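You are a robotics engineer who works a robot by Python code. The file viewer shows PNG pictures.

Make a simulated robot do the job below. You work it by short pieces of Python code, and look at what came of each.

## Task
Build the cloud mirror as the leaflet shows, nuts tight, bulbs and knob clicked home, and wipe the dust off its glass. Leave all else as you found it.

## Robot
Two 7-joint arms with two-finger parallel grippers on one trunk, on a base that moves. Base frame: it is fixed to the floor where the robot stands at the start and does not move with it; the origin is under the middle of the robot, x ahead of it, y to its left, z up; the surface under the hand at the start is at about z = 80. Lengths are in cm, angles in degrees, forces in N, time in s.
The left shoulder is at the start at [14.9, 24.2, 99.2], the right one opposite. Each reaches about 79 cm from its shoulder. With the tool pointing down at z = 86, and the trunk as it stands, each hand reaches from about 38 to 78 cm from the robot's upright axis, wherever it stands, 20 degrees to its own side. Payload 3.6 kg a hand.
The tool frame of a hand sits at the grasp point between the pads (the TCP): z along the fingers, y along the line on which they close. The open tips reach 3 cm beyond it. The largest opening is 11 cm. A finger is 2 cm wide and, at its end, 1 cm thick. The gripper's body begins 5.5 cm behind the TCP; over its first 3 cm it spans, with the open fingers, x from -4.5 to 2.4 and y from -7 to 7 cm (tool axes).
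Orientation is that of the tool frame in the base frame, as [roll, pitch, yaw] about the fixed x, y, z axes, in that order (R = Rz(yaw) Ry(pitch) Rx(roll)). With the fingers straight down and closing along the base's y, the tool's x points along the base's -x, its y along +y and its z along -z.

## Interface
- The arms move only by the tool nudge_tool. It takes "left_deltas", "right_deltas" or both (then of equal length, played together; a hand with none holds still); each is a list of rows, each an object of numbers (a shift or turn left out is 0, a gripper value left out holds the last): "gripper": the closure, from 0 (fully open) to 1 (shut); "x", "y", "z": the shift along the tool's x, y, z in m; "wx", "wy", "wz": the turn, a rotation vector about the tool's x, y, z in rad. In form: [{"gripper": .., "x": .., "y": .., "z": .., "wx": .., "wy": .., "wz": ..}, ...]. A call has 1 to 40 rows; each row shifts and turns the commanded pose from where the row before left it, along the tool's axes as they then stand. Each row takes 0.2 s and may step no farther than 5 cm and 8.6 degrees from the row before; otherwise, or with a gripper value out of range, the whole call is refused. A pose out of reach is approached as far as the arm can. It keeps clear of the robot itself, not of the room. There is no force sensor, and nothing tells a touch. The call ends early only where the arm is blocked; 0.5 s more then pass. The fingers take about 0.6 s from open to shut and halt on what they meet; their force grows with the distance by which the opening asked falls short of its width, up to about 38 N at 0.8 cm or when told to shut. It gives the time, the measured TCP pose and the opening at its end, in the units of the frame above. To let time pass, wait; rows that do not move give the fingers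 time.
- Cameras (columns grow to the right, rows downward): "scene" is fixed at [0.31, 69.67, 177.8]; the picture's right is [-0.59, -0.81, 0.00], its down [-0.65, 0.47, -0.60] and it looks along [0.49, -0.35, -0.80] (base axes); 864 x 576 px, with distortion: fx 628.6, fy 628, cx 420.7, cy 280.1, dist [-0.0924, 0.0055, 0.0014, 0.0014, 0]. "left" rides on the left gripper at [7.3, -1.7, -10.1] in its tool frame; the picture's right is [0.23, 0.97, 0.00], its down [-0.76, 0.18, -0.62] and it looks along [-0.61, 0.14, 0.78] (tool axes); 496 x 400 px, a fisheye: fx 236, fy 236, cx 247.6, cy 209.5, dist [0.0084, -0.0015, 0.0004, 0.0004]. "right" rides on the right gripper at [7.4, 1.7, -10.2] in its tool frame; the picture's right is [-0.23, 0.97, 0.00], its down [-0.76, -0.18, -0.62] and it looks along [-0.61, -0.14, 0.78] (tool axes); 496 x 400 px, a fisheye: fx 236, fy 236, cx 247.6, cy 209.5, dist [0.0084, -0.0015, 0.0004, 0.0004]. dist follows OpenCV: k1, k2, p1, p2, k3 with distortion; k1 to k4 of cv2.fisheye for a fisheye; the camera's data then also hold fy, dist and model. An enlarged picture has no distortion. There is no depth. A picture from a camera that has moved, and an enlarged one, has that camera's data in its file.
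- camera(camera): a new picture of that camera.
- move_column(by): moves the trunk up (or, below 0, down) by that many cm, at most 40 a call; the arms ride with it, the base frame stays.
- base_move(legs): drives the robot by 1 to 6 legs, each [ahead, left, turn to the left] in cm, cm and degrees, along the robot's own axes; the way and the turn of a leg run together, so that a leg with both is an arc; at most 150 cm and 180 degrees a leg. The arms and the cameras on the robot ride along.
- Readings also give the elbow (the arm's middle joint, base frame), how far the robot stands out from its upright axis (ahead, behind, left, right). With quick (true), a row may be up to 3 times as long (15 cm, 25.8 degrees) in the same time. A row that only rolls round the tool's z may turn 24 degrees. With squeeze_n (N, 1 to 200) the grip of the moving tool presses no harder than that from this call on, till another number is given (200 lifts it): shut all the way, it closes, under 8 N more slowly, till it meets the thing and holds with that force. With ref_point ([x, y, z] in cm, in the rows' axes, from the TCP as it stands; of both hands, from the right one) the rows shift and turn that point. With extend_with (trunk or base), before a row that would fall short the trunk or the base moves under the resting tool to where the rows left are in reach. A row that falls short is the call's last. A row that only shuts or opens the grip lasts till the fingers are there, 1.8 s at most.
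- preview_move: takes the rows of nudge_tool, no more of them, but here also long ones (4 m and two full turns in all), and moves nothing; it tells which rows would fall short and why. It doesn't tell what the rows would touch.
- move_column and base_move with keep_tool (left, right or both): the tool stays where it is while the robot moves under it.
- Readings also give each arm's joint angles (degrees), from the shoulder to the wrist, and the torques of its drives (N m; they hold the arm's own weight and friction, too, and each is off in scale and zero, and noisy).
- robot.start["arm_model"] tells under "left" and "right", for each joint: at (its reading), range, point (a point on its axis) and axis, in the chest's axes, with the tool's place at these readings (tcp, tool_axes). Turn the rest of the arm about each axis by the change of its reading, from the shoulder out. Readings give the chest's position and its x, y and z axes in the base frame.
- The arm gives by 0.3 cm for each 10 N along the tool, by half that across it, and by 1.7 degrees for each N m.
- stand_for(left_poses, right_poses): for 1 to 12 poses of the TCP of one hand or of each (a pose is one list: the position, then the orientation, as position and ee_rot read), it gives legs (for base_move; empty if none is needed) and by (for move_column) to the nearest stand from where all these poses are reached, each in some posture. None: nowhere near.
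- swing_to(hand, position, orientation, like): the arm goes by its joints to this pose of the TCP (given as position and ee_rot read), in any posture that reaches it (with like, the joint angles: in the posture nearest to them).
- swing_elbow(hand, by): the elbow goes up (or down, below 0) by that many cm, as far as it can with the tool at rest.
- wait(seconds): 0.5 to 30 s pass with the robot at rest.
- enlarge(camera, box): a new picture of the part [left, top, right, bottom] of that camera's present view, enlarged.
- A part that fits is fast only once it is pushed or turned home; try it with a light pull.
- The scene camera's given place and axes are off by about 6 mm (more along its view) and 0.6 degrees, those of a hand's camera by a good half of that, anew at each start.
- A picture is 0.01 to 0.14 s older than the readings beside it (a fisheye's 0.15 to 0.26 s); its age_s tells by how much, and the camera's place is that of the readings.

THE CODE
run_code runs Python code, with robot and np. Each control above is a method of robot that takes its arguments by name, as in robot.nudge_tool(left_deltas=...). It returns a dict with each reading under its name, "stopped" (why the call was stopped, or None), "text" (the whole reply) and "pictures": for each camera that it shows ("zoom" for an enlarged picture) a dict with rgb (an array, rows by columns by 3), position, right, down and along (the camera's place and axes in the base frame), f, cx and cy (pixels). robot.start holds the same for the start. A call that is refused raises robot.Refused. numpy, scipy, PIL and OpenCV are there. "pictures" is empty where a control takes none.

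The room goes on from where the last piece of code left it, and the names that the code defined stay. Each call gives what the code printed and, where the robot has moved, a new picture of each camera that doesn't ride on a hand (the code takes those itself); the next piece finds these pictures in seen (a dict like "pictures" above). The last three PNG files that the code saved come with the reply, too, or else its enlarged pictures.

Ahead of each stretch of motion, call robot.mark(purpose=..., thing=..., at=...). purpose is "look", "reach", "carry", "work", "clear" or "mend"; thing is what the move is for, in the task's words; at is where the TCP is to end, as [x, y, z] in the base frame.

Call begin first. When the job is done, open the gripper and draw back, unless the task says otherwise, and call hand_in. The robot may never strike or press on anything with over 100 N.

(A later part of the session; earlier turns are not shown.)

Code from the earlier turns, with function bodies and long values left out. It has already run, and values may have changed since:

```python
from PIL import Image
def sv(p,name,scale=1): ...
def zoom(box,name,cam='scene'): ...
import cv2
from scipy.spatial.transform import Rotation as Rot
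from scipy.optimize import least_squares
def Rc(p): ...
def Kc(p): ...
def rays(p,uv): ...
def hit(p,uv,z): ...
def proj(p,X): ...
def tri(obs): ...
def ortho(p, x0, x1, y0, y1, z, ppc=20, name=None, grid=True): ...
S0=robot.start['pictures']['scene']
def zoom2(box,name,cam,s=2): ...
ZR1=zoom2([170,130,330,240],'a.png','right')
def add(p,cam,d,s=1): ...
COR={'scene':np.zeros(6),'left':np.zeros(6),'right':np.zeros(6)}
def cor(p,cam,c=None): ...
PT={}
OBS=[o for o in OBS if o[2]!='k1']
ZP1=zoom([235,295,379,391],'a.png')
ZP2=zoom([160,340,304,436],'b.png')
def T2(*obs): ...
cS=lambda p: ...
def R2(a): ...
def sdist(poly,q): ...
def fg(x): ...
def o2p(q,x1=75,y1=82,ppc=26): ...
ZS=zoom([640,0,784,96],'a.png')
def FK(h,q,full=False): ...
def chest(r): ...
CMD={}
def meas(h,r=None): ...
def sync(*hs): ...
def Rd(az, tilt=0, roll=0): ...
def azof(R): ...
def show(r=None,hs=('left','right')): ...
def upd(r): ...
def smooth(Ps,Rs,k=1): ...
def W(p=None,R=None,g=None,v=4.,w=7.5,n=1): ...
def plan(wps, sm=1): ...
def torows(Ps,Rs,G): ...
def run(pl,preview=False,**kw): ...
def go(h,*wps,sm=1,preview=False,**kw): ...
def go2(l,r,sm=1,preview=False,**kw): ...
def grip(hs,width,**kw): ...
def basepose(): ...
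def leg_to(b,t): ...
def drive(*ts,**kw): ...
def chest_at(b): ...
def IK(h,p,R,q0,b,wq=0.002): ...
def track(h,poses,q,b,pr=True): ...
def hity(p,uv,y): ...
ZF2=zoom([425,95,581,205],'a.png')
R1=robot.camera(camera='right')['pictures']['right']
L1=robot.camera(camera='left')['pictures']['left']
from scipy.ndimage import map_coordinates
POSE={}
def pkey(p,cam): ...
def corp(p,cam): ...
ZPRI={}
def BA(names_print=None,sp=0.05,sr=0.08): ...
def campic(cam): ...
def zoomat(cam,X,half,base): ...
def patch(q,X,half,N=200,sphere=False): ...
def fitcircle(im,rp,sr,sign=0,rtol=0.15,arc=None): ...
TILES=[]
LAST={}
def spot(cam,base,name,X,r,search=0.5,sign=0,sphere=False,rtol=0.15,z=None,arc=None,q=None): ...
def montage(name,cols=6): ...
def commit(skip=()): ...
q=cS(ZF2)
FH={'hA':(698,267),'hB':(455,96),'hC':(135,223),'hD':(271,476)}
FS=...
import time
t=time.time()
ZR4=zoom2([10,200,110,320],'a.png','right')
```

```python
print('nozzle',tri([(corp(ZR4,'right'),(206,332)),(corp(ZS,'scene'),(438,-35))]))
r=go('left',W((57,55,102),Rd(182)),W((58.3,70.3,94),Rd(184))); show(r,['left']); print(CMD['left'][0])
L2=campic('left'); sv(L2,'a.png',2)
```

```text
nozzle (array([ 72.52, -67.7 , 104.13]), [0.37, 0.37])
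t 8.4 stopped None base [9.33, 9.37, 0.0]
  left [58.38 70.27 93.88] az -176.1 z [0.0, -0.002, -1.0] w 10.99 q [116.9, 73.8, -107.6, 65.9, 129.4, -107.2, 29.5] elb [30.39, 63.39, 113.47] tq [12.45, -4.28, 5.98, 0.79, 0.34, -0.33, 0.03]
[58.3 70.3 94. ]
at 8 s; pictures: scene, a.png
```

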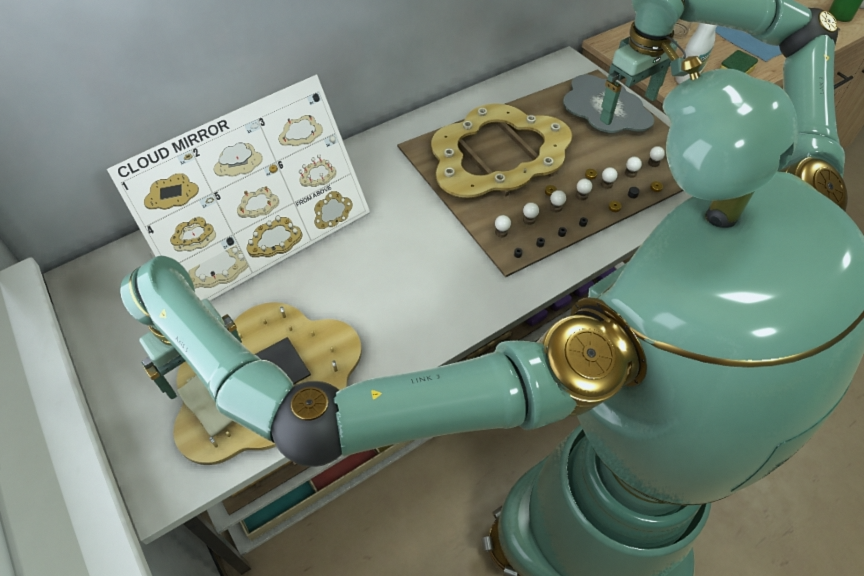

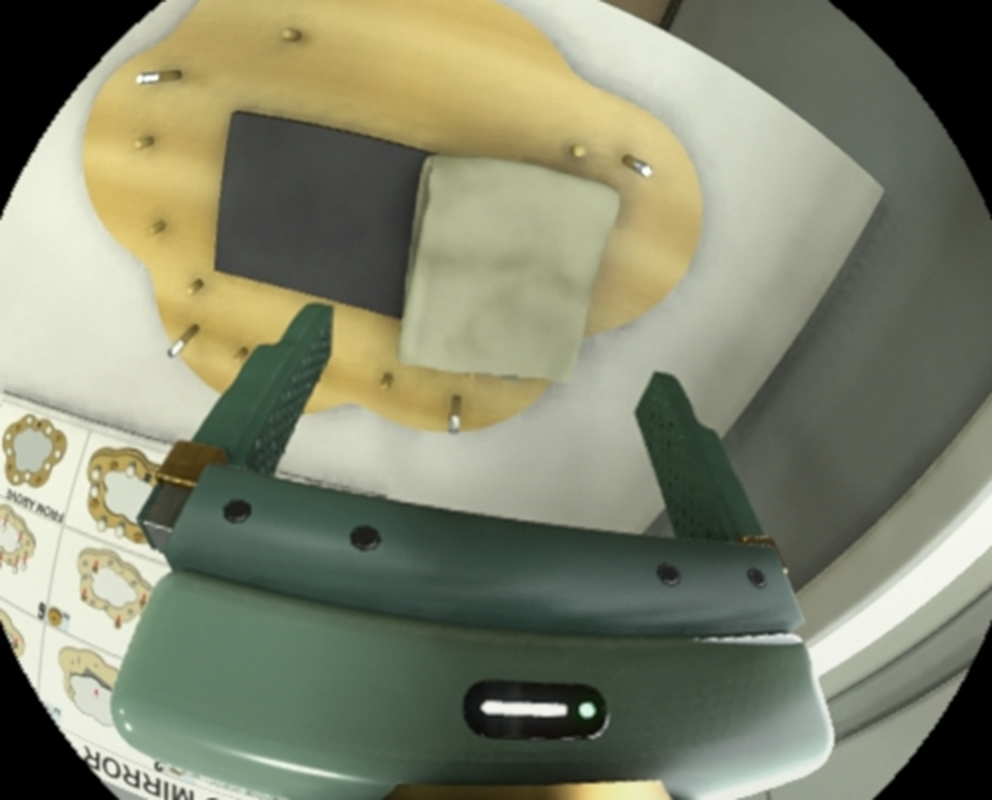

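```python
for n in 'ABCD': spot('left',L2,n,PT[n],0.22,0.5,rtol=.25)
for n in ['p1','p2','p3','p4','p7','p10']: spot('left',L2,n,PT[n],0.16,0.5,rtol=.3)
montage('a.png',5)
ZL10=zoom2([190,60,340,225],'b.png','left')
ZL11=zoom2([135,140,185,210],'c.png','left')
```

```text
at 8 s; pictures: a.png, b.png, c.png
```

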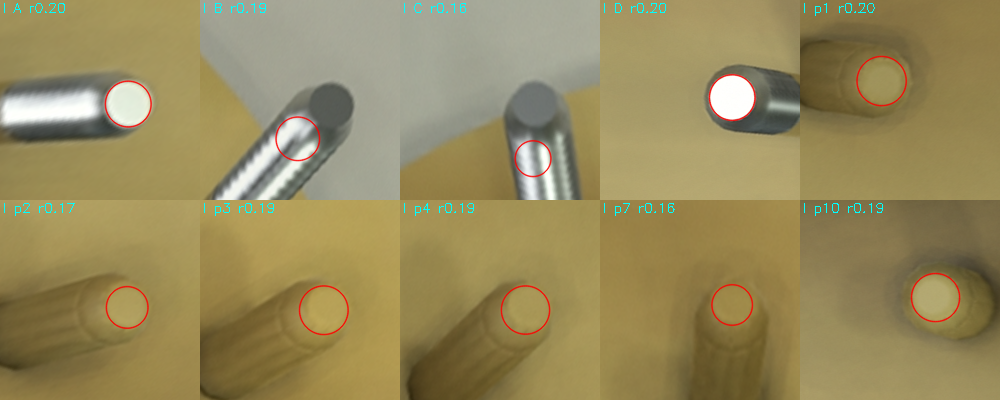

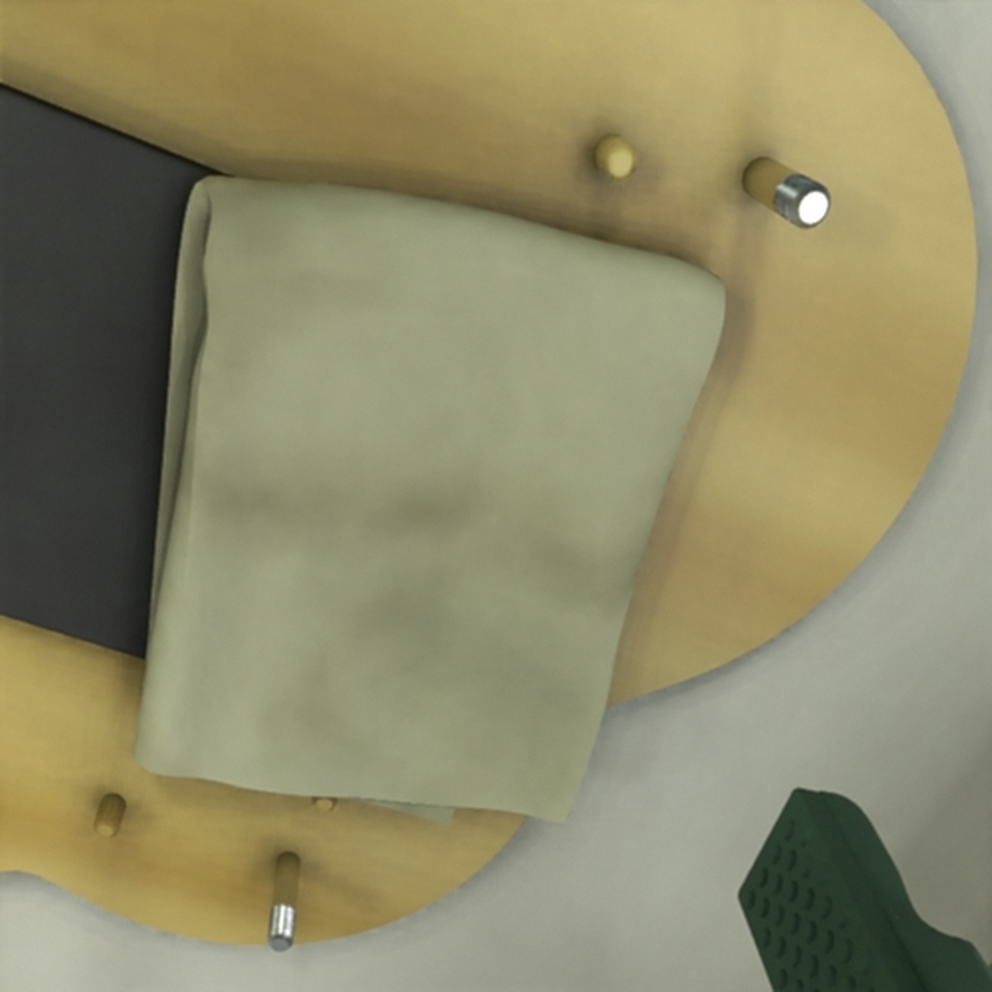

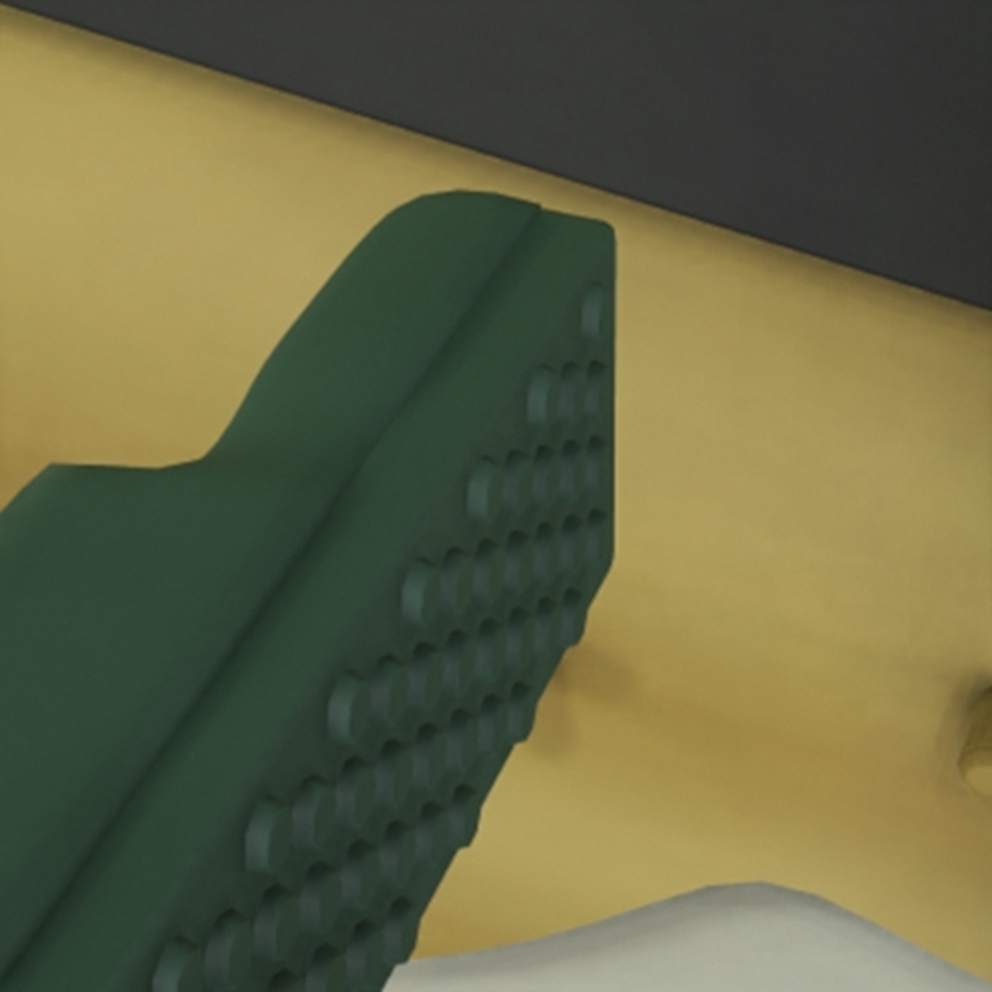

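```python
def fix(cam,name,X,half,cx,cy):
    z=LAST[(cam,name)][0]; k=100/half; Y=np.array(X)+(cx-99.5)/k*np.array([0,-1.,0])+(cy-99.5)/k*np.array([-1.,0,0])
    LAST[(cam,name)]=(z,cam,name,proj(corp(z,cam),Y))
fix('left','B',PT['B'],.875,131,105); fix('left','C',PT['C'],.875,134,104); commit()
add(ZL10,'left',dict(p8=(324,803),cl1=(567,822),cl3=(726,288),cl4=(200,182)),2)
add(ZP2,'scene',dict(cl3=(312,570),cl4=(575,358)))
add(L2,'left',dict(padN=(233,112),padF=(215,269)),2)
OBS=[o for o in OBS if o[2] not in('padN','padF','tc','cl2')]
BA(['A','B','C','D','A0','B0','p1','p2','p3','p4','p5','p6','p7','p8','p10','cl1','cl3','cl4','b1','b2','b7','s1','s4','hA','hB','hC','hD'])
def totool(p,cam,uv,axis,val,s=2):
    q=cor(p,cam); P,R=meas(cam); d=R.T@rays(q,(np.array(uv)+.5)/s-.5)[0]; o=R.T@(q['position']-P); return o+d*(val-o[axis])/d[axis]
print(totool(ZL11,'left',(615,228),2,3),totool(ZL11,'left',(614,558),2,3),totool(ZL10,'left',(797,790),2,3),totool(ZL10,'left',(738,895),2,3))
print('studs',[round(np.linalg.norm(PT[a][:2]-PT[b][:2]),2) for a,b in ['AB','BC','CD','DA','AC','BD']])
print('holes',[round(np.linalg.norm(PT['h'+a][:2]-PT['h'+b][:2]),2) for a,b in ['AB','BC','CD','DA','AC','BD']])
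```

```text
{'scene': [0.3, 0.2, -0.25, -0.68, 0.06, 0.01], 'left': [0.52, -0.09, -0.09, -0.08, -0.21, -0.47], 'right': [0.08, -0.02, 0.17, 0.03, 0.13, 0.23]}
pose dev rms [0.03 0.04 0.04 0.01 0.03 0.02] max [0.05 0.07 0.05 0.02 0.05 0.03]
A [52.04 51.5  84.13] [0.03 0.01 0.01]
B [67.16 53.33 84.12] [0.04 0.01 0.02]
C [67.89 70.66 84.14] [0.02 0.05 0.02]
D [51.69 74.78 84.12] [0.01 0.03 0.01]
A0 [52.05 51.55 80.94] [0.02 0.02]
B0 [67.21 53.35 80.98] [0.01 0.01]
p1 [49.72 57.96 82.1 ] [0.01 0.  ]
p2 [55.74 49.99 82.09] [0.02 0.03 0.01]
p3 [60.66 51.03 82.05] [0.01 0.02 0.01]
p4 [63.99 53.74 82.05] [0.02 0.01 0.01]
p5 [68.04 56.89 82.07] [0.02 0.02]
p6 [67.98 61.97 82.05] [0. 0.]
p7 [67.46 66.29 82.06] [0.01 0.04 0.01]
p8 [65.59 70.95 81.65] [0.04 0.02]
p10 [52.11 72.24 82.07] [0.01 0.02 0.03 0.01]
cl1 [63.46 75.85 83.29] [0.03 0.01 0.02]
cl3 [53.27 74.73 81.83] [0.02 0.05]
cl4 [54.25 65.9  82.57] [0.02 0.04]
b1 [59.37  7.32 83.24] [0.   0.01 0.02 0.   0.02]
b2 [58.6   0.35 83.25] [0.   0.01 0.02 0.01 0.01]
b7 [ 54.73 -34.49  83.2 ] [0.01 0.01 0.01]
s1 [52.97  8.55 81.57] [0.03 0.03 0.02 0.01 0.03]
s4 [51.15 -7.89 81.57] [0.01 0.03 0.   0.03 0.02 0.03]
hA [ 70.67 -18.19  82.51] [0.01 0.   0.  ]
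hB [ 85.91 -17.35  82.53] [0.01 0.01]
hC [87.9  -0.2  82.38] [0.01 0.01]
hD [71.86  5.03 82.47] [0.01 0.01]
[ 0.59 -5.48  3.  ] [-1.24 -5.48  3.  ] [0.53 5.43 3.  ] [-1.31  5.4   3.  ]
studs [np.float64(15.23), np.float64(17.34), np.float64(16.72), np.float64(23.28), np.float64(24.86), np.float64(26.45)]
holes [np.float64(15.26), np.float64(17.26), np.float64(16.87), np.float64(23.25), np.float64(24.91), np.float64(26.43)]
at 8 s; pictures: none, as the robot has not moved
```

```python
ZRa=zoom2([150,170,190,215],'a.png','right'); ZRb=zoom2([315,135,360,185],'b.png','right'); ZLb=zoom2([305,175,350,220],'c.png','left')
```

```text
at 8 s; pictures: a.png, b.png, c.png
```

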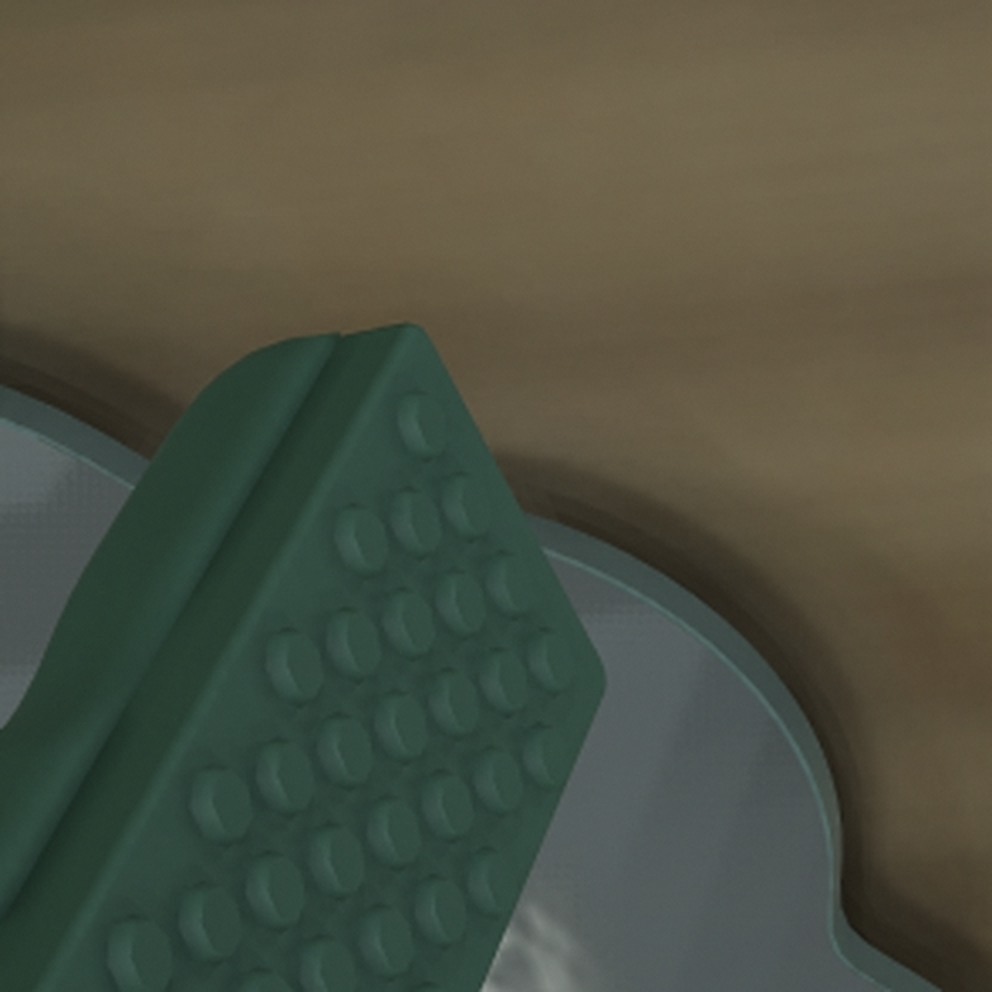

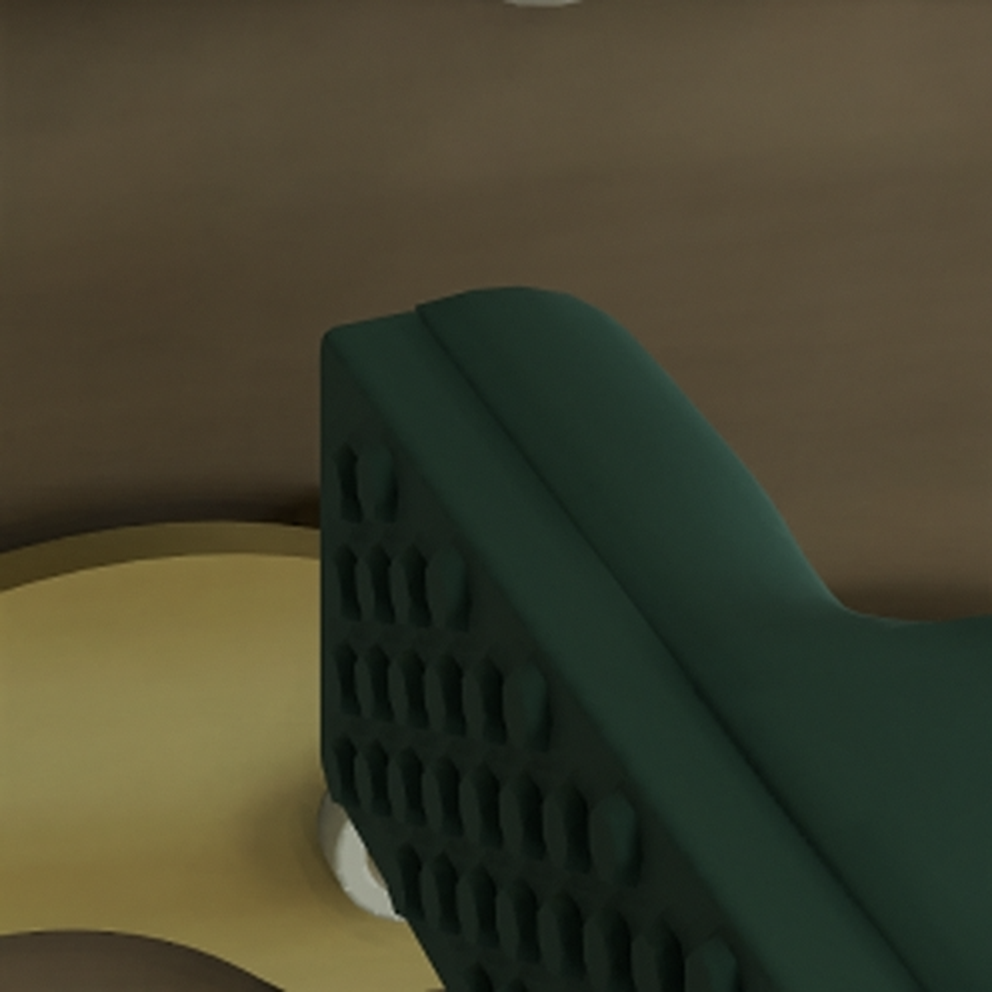

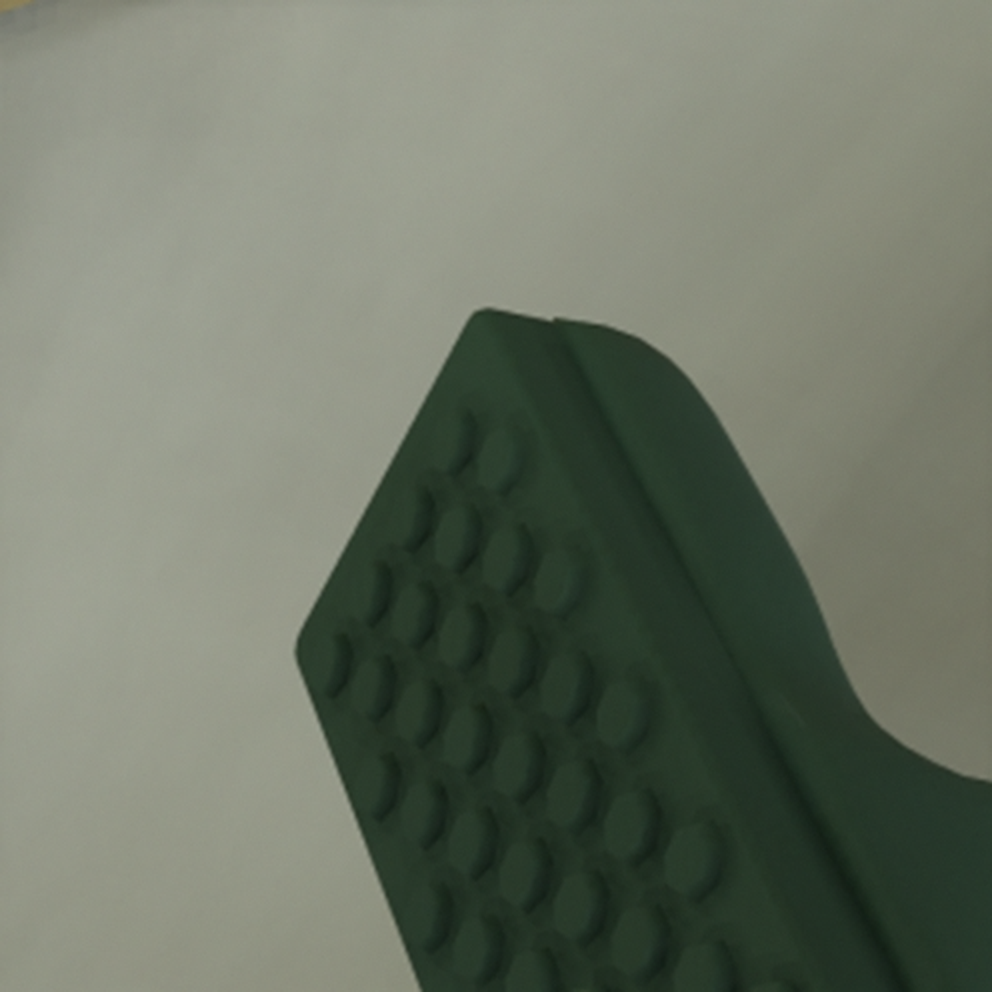

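```python
TIPS=[]
for p,cam,uv,sx,sy in [(ZL11,'left',(615,224),1,-1),(ZL11,'left',(614,563),-1,-1),(ZLb,'left',(479,306),1,1),(ZLb,'left',(293,652),-1,1),
                       (ZRa,'right',(419,320),1,-1),(ZRa,'right',(609,680),-1,-1),(ZRb,'right',(321,331),1,1),(ZRb,'right',(322,775),-1,1)]:
    P,R=meas(cam); U,_,V=np.linalg.svd(Rc(p)); d=Rc(p)@rays(p,(np.array(uv)+.5)/2-.5)[0]
    TIPS.append((list(COR).index(cam),U@V@R,R.T@(p['position']-P),d/np.linalg.norm(d),sx,sy)); print(cam,totool(p,cam,uv,2,3))
import inspect
TP=np.array([0.93,5.53,3.0])
def BA(names_print=None,sp=0.05,sr=0.08):
    global TP
    cnt={}
    for o in OBS: cnt.setdefault(o[2],set()).add(pkey(o[0],o[1]))
    names=sorted(n for n in cnt if len(cnt[n])>1 or n in ZPRI); ni={n:i for i,n in enumerate(names)}
    obs=[o for o in OBS if o[2] in ni]; cams=list(COR)
    keys=sorted({pkey(o[0],o[1]) for o in obs if o[1]!='scene'}); ki={k:i for i,k in enumerate(keys)}
    R0=np.array([(lambda U,S,V:U@V)(*np.linalg.svd(Rc(o[0]))) for o in obs]); o0=np.array([o[0]['position'] for o in obs])
    dc=np.array([Rc(o[0])@rays(o[0],o[3])[0] for o in obs]); dc/=np.linalg.norm(dc,axis=1)[:,None]
    ci=np.array([cams.index(o[1]) for o in obs]); pi=np.array([ki.get(pkey(o[0],o[1]),len(keys)) for o in obs]); xi=np.array([ni[o[2]] for o in obs])
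    X0=[]
    for n in names:
        oo=[(corp(o[0],o[1]),o[3]) for o in obs if o[2]==n]
        X0.append(tri(oo)[0] if len(cnt[n])>1 else hit(oo[0][0],oo[0][1],ZPRI[n][0]))
    x0=np.r_[np.concatenate([COR[c] for c in cams]),np.ravel([POSE.get(k,np.zeros(6)) for k in keys]),np.ravel(X0),TP]
    nk=len(keys); zi=[ni[n] for n in ZPRI if n in ni]; zv=np.array([ZPRI[n] for n in ZPRI if n in ni]).reshape(-1,2)
    sc=np.array([[.4,.4,.4,.4,.4,.7],[.25,.25,.25,.22,.22,.35],[.25,.25,.25,.22,.22,.35]])
    tci=np.array([t[0] for t in TIPS]); tR=np.array([t[1] for t in TIPS]); to=np.array([t[2] for t in TIPS]); td=np.array([t[3] for t in TIPS]); ts=np.array([[t[4],t[5],1] for t in TIPS])
    def f(x,raw=False):
        C=x[:18].reshape(3,6); Q=np.r_[x[18:18+6*nk].reshape(-1,6),np.zeros((1,6))]; X=x[18+6*nk:-3].reshape(-1,3); tp=x[-3:]
        c=C[ci]+Q[pi]; v=np.einsum('nij,nj->ni',R0,X[xi]-o0)-c[:,3:]
        v=Rot.from_rotvec(np.radians(c[:,:3])).apply(v); e=np.cross(dc,v); d=np.linalg.norm(v,axis=1)
        c=C[tci]; v=np.einsum('nij,nj->ni',tR,ts*tp-to)-c[:,3:]; et=np.cross(td,Rot.from_rotvec(np.radians(c[:,:3])).apply(v))
        if raw: return np.linalg.norm(e,axis=1),C,Q,X,np.linalg.norm(et,axis=1)
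        e=e/(0.012+d*np.where(ci==0,0.0002,0.0005))[:,None]
        return np.r_[e.ravel(),(C/sc).ravel(),(Q[:-1]/np.array([sr]*3+[sp]*3)).ravel(),(X[zi,2]-zv[:,0])/zv[:,1],et.ravel()/0.03,(tp-[0.95,5.53,3.0])/[.1,.05,.05]]
    s=least_squares(f,x0,loss='soft_l1',f_scale=2,max_nfev=40)
    e,C,Q,X,et=f(s.x,True); TP=s.x[-3:]
    for i,c in enumerate(cams): COR[c]=C[i].copy()
    for k in keys: POSE[k]=Q[ki[k]].copy()
    for n in names: PT[n]=X[ni[n]].copy()
    print({c:COR[c].round(2).tolist() for c in cams},'tips',TP,et.max().round(2)); print('pose dev rms',np.sqrt((Q[:-1]**2).mean(0)).round(3),'max',np.abs(Q).max(0).round(2))
    for n in (names if names_print is None else names_print):
        if n in ni: print(n,PT[n],e[xi==ni[n]].round(2))
BA(['A','B','C','D','A0','B0','p1','p10','cl1','cl3','cl4','b1','b2','b7','s1','s4','hA','hB','hC','hD'])
q=corp(ZL10,'left'); print('cloth edges',hit(q,(168/2,450/2),82.2),hit(q,(665/2,480/2),82.5))
print('pad',tri([(corp(L2,'left'),(116.25,55.75)),(corp(ZP1,'scene'),(457,469))]))
```

```text
left [ 0.61 -5.48  3.  ]
left [-1.27 -5.48  3.  ]
left [0.57 5.4  3.  ]
left [-1.34  5.39  3.  ]
right [ 0.52 -5.31  3.  ]
right [-1.37 -5.32  3.  ]
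right [0.49 5.48 3.  ]
right [-1.42  5.49  3.  ]
{'scene': [0.36, 0.11, -0.22, -0.54, 0.17, -0.43], 'left': [0.39, -0.07, -0.08, 0.05, -0.42, -0.89], 'right': [0.04, 0.01, 0.19, -0.13, -0.14, -0.29]} tips [0.96 5.5  3.  ] 0.03
pose dev rms [0.03 0.05 0.04 0.02 0.03 0.04] max [0.04 0.08 0.06 0.03 0.05 0.07]
A [51.53 51.49 84.31] [0.03 0.01 0.01]
B [66.66 53.32 84.27] [0.04 0.01 0.02]
C [67.4  70.65 84.26] [0.02 0.05 0.02]
D [51.19 74.78 84.28] [0.01 0.03 0.  ]
A0 [51.53 51.54 81.11] [0.02 0.02]
B0 [66.7  53.34 81.12] [0.01 0.01]
p1 [49.21 57.96 82.28] [0.01 0.  ]
p10 [51.61 72.24 82.23] [0.01 0.02 0.03 0.01]
cl1 [62.97 75.85 83.42] [0.03 0.01 0.02]
cl3 [52.76 74.73 81.99] [0.02 0.05]
cl4 [53.75 65.89 82.72] [0.02 0.04]
b1 [58.83  7.3  83.44] [0.   0.01 0.01 0.   0.02]
b2 [58.06  0.32 83.45] [0.   0.01 0.02 0.   0.01]
b7 [ 54.17 -34.53  83.43] [0.01 0.01 0.02]
s1 [52.43  8.53 81.77] [0.03 0.02 0.02 0.02 0.03]
s4 [50.6  -7.93 81.79] [0.01 0.03 0.   0.03 0.02 0.03]
hA [ 70.13 -18.24  82.71] [0.01 0.01 0.01]
hB [ 85.39 -17.41  82.68] [0.01 0.01]
hC [87.33 -0.21 82.57] [0.01 0.01]
hD [71.32  5.01 82.66] [0.01 0.01]
cloth edges [58.14 66.14 82.2 ] [55.92 75.01 82.5 ]
pad (array([53.28, 55.51, 81.57]), [0.0, 0.0])
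at 8 s; pictures: none, as the robot has not moved
```

```python
r=go('left',W((58.8,70.65,88),Rd(184),v=3),W((58.8,70.65,84.8),v=1.2)); show(r,['left'])
L3=campic('left'); sv(L3,'a.png',2)
r=grip('left',0,squeeze_n=25); show(r,['left'])
L4=campic('left'); sv(L4,'b.png',2)
```

```text
t 10.3 stopped None base [9.33, 9.37, 0.0]
  left [58.75 70.61 84.99] az -176.1 z [-0.001, -0.007, -1.0] w 11.0 q [106.1, 70.5, -112.1, 60.7, 126.9, -88.6, 18.4] elb [32.19, 62.31, 111.13] tq [10.39, -2.32, 4.3, 0.66, 0.56, -0.16, 0.05]
t 14.1 stopped None base [9.33, 9.37, 0.0]
  left [58.76 70.58 85.03] az -176.0 z [-0.005, -0.004, -1.0] w 1.72 q [106.0, 70.5, -111.9, 60.7, 126.7, -89.0, 19.0] elb [32.08, 62.66, 111.27] tq [10.75, -1.2, 3.4, 0.37, 0.12, -0.28, 0.01]
at 14 s; pictures: scene, a.png, b.png
```

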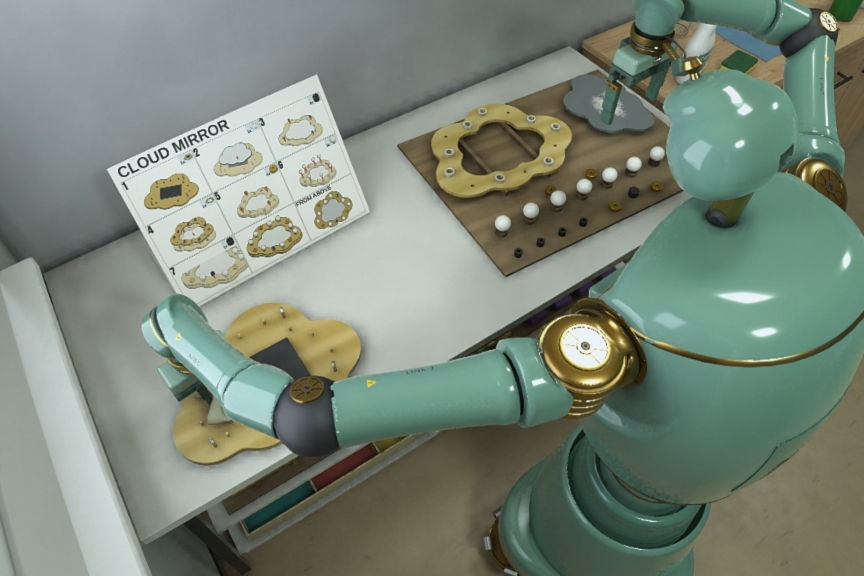

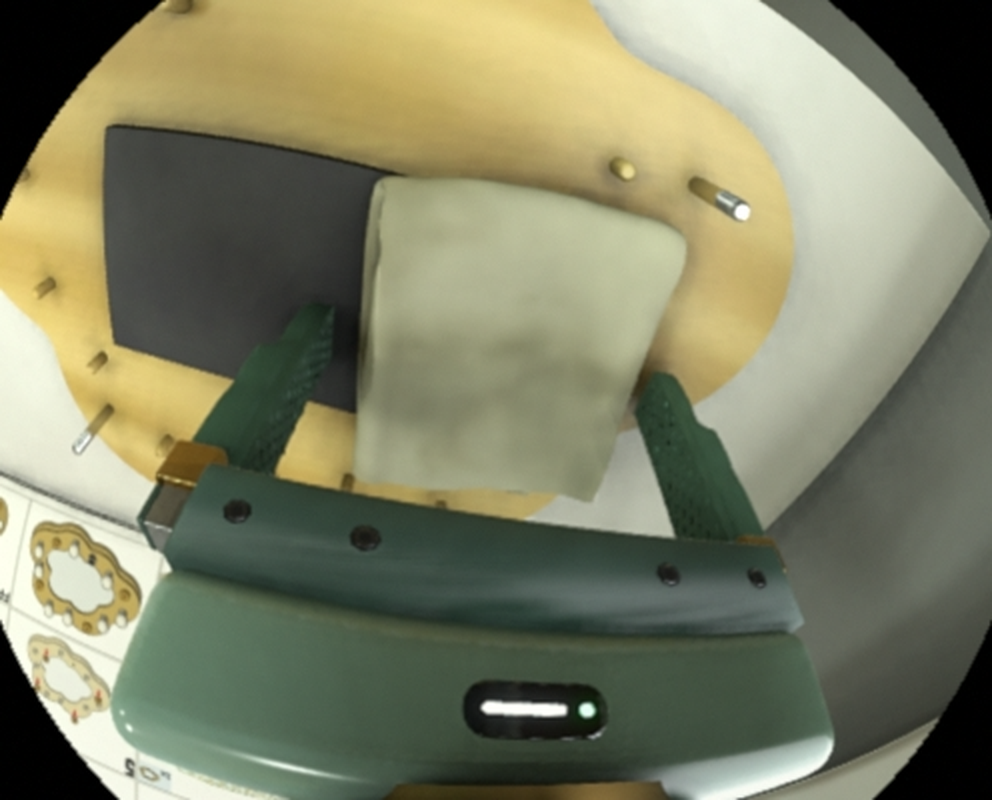

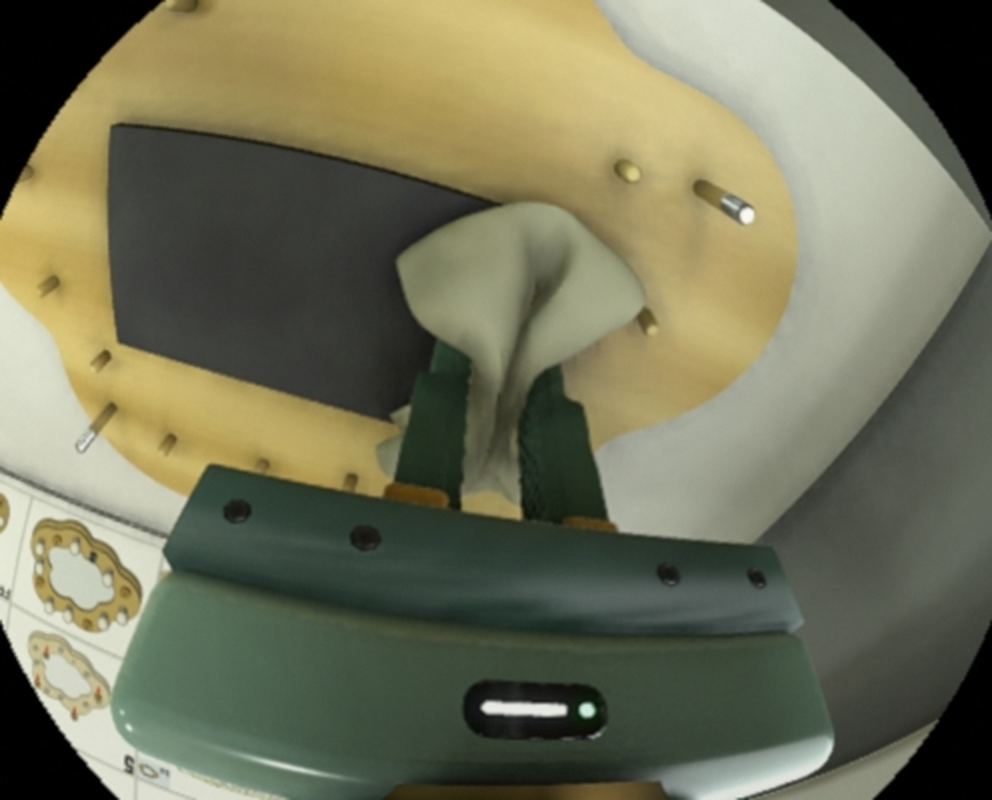

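```python
robot.mark(purpose='carry',thing='cloth, off the back plate to the free table',at=[60,32,84.2])
r=go('left',W((58.8,70.6,94),v=2.5),W((60,36,93),Rd(184)),W((60,32,88),v=2.5)); show(r,['left'])
L5=campic('left'); sv(L5,'a.png',2)
zoom([330,190,474,286],'b.png')
```

```text
t 18.2 stopped None base [9.33, 9.37, 0.0]
  left [59.8  31.86 87.93] az -176.0 z [0.0, -0.002, -1.0] w 1.66 q [114.3, 44.4, -114.1, 104.8, 119.6, -86.3, 87.2] elb [42.55, 53.98, 115.45] tq [15.76, -1.3, 6.54, 0.49, 0.38, -0.27, -0.03]
at 18 s; pictures: scene, a.png, b.png
```

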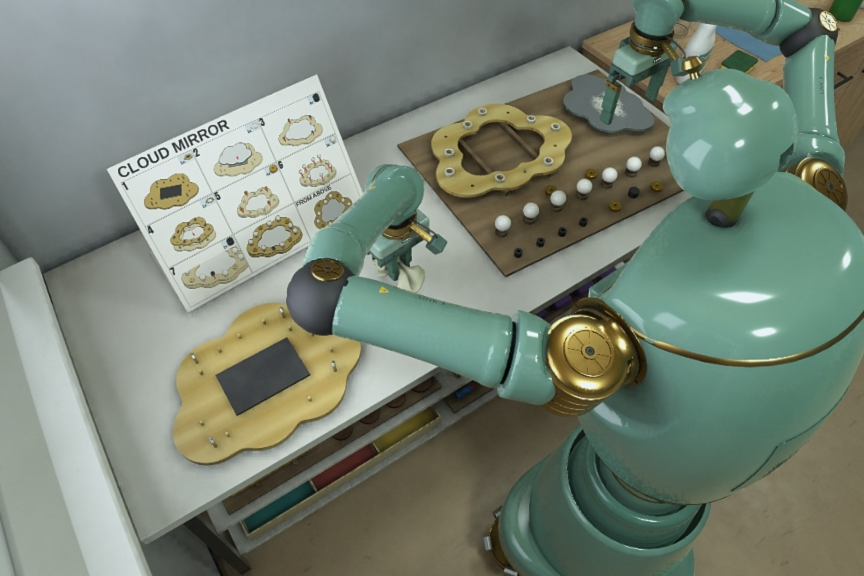

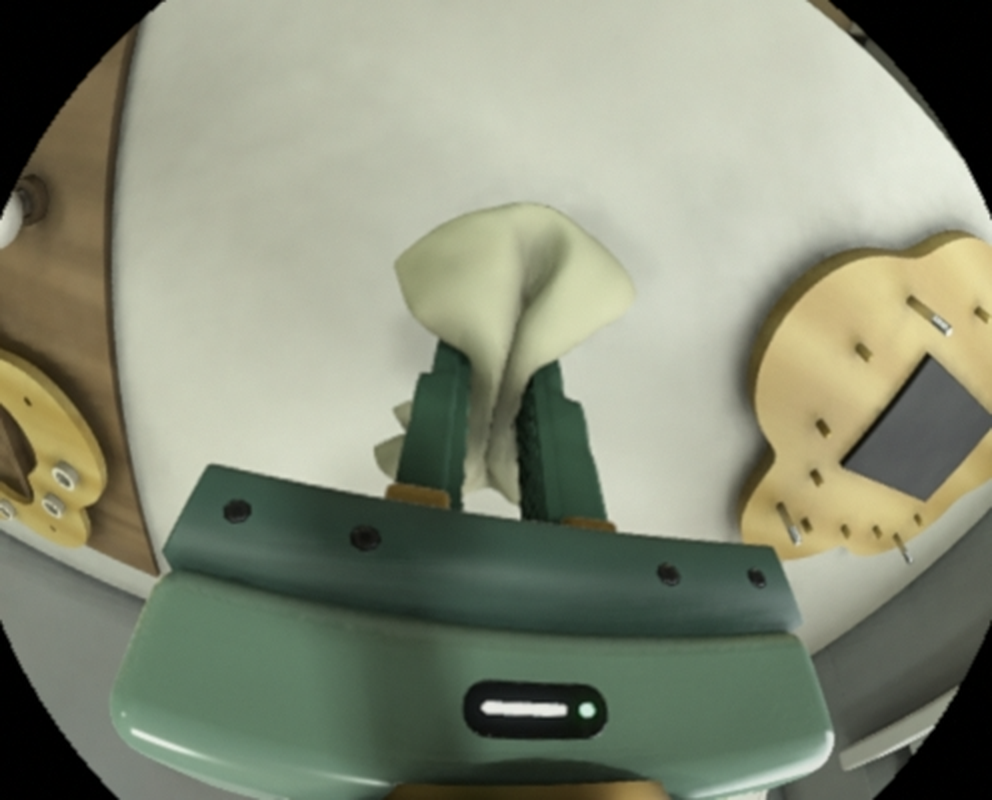

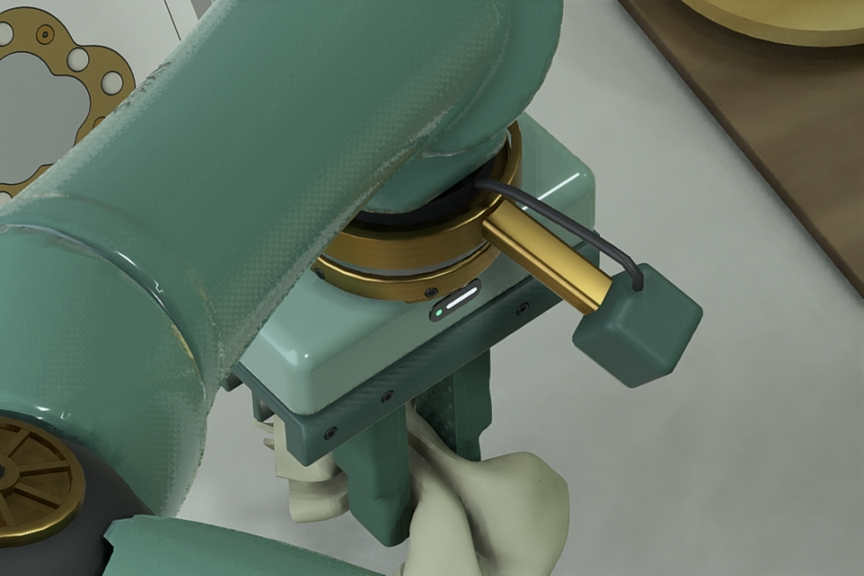

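```python
r=go('left',W((60,32,84.0),v=1.2),W(g=5,n=2),W(g=11,n=3),squeeze_n=25)
robot.mark(purpose='clear',thing='cloth',at=[56,20,104])
r=go('left',W((60,32,91),v=2.5),W((57,20,104),Rd(184))); show(r,['left'])
L6=campic('left'); sv(L6,'a.png',2)
ZP4=zoom([160,295,380,470],'b.png'); zoom([340,220,484,316],'c.png')
```

```text
t 23.8 stopped None base [9.33, 9.37, 0.0]
  left [ 56.9   20.03 104.04] az -176.0 z [0.0, -0.0, -1.0] w 10.99 q [133.7, 27.7, -108.3, 102.8, 146.5, -98.4, 103.0] elb [44.42, 45.99, 125.79] tq [14.81, -0.87, 6.04, -1.52, 0.28, -0.21, 0.06]
at 24 s; pictures: scene, a.png, b.png, c.png
```

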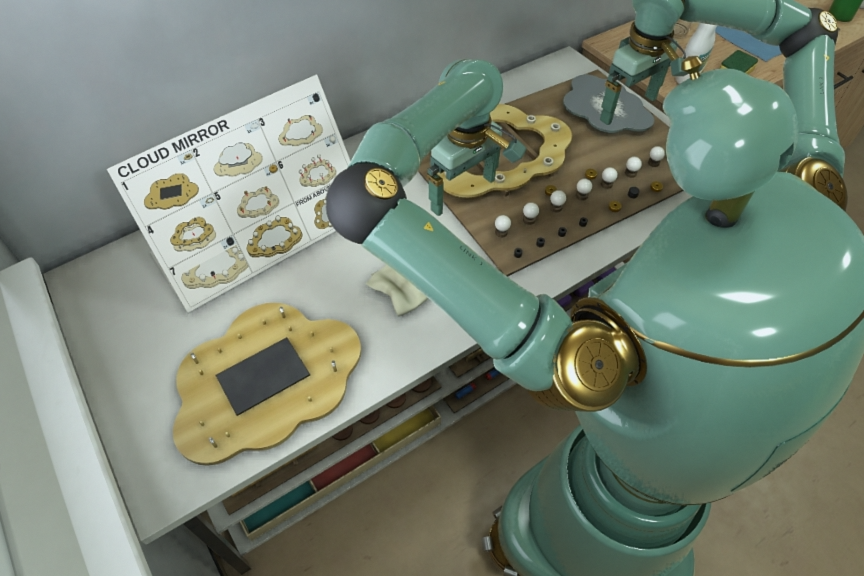

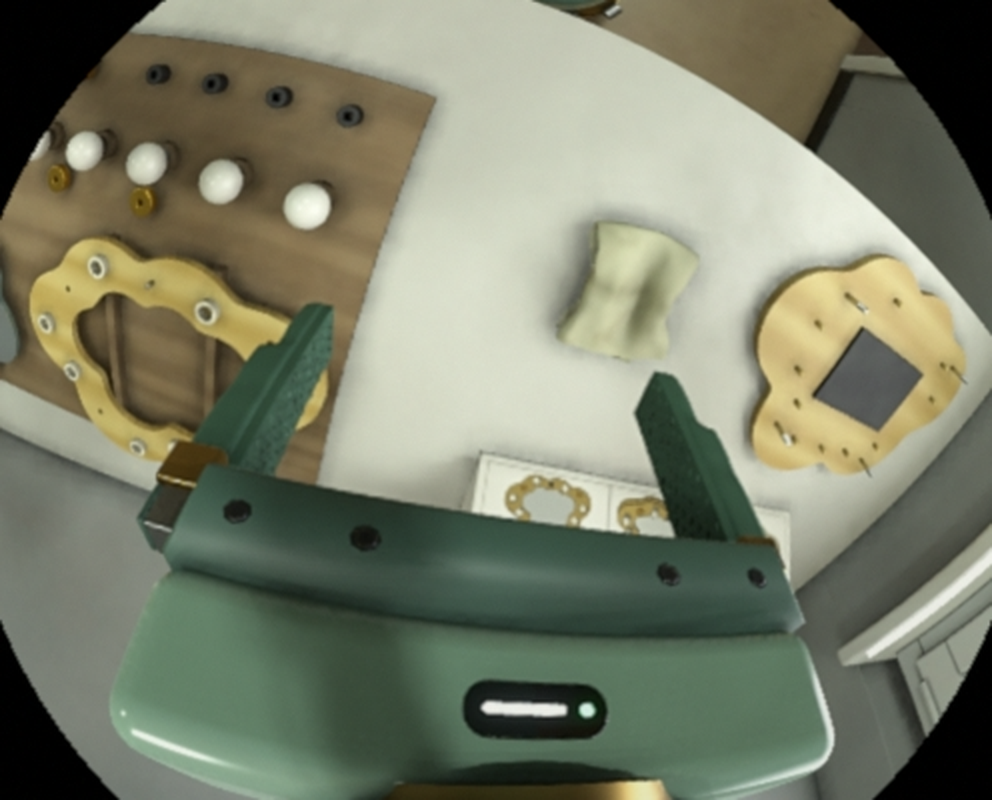

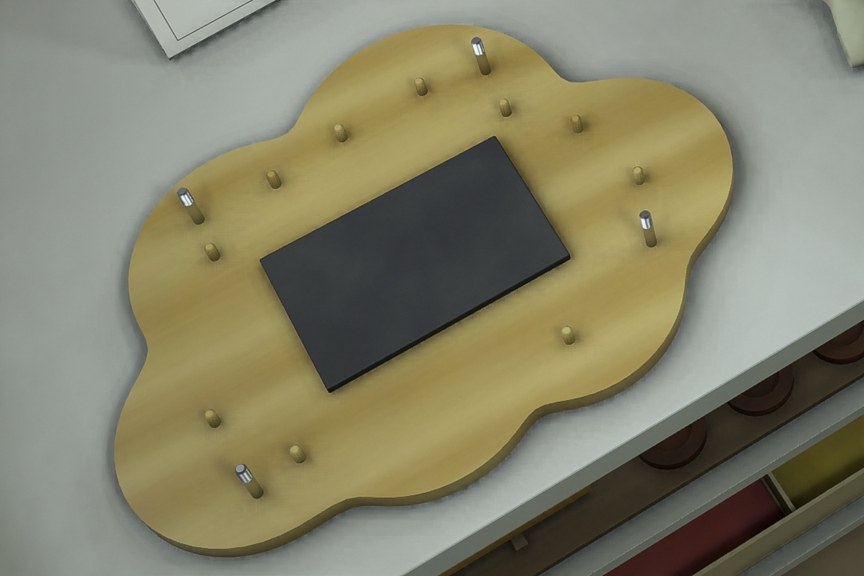

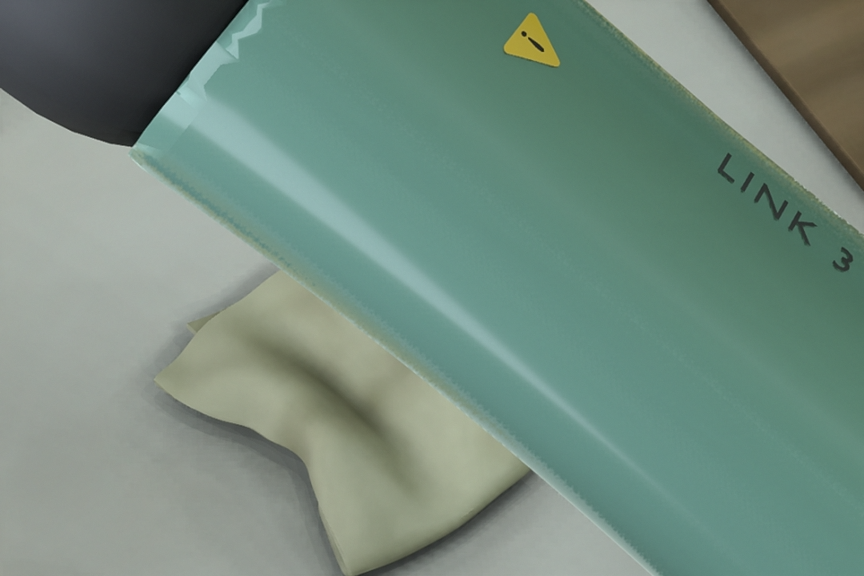

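```python
q=corp(ZP4,'scene')
PT['p8']=hit(q,(209,246),82.24); PT['p9']=hit(q,(210,413),82.24)
for n in ['p%d'%i for i in range(1,11)]:
    Y=spot('scene',S0,n,PT[n],0.18,0.15,rtol=.15); print(n,Y-PT[n])
for n in 'ABCD':
    Y=spot('scene',S0,n,PT[n],0.2,0.12,rtol=.1); print(n,Y-PT[n])
montage('a.png',7)
```

```text
p1 [-0.01  0.14  0.  ]
p2 [0.01 0.14 0.  ]
p3 [0.04 0.13 0.  ]
p4 [0.05 0.13 0.  ]
p5 [0.09 0.15 0.  ]
p6 [0.08 0.15 0.  ]
p7 [0.05 0.14 0.  ]
p8 [-0.03  0.02  0.  ]
p9 [0.02 0.06 0.  ]
p10 [0.05 0.13 0.  ]
A [0.03 0.13 0.  ]
B [0.07 0.12 0.  ]
C [0.06 0.14 0.  ]
D [0.04 0.14 0.  ]
at 24 s; pictures: a.png
```

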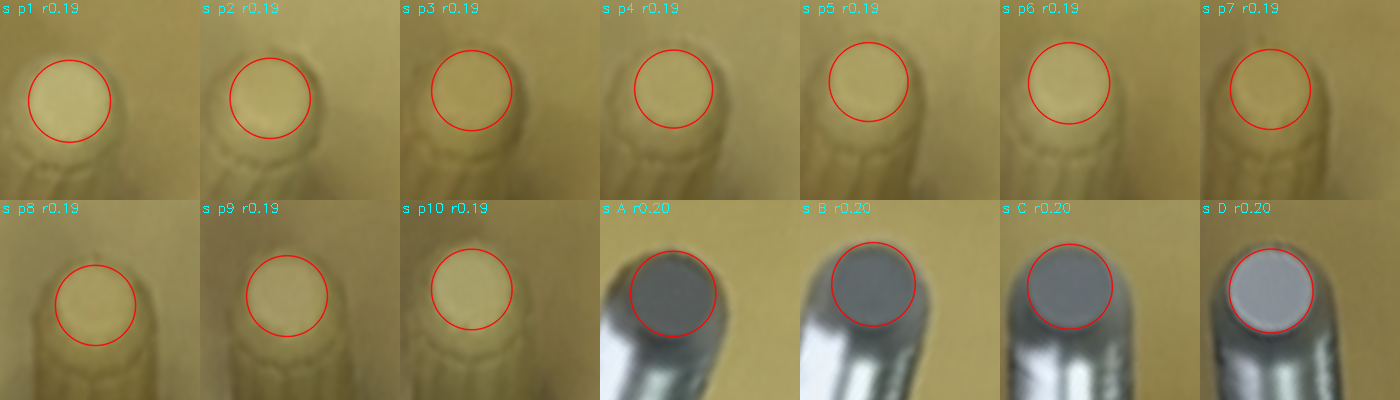

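```python
new=dict(LAST); LAST.clear()
plate=['A','B','C','D','A0','B0','C0','D0']+['p%d'%i for i in range(1,11)]
for n in ['D','B']: spot('left',None,n,PT[n],0.2,0.25,rtol=.1,z=L3)
for n in ['p10','p3','p4']: spot('left',None,n,PT[n],0.18,0.25,rtol=.1,z=L3)
montage('a.png',5)
im=Image.fromarray(L3['rgb']); im.crop((40,50,200,200)).resize((960,900),Image.BICUBIC).save('b.png')
im=Image.fromarray(L2['rgb']); im.crop((80,40,200,150)).resize((960,880),Image.BICUBIC).save('c.png')
```

```text
at 24 s; pictures: a.png, b.png, c.png
```

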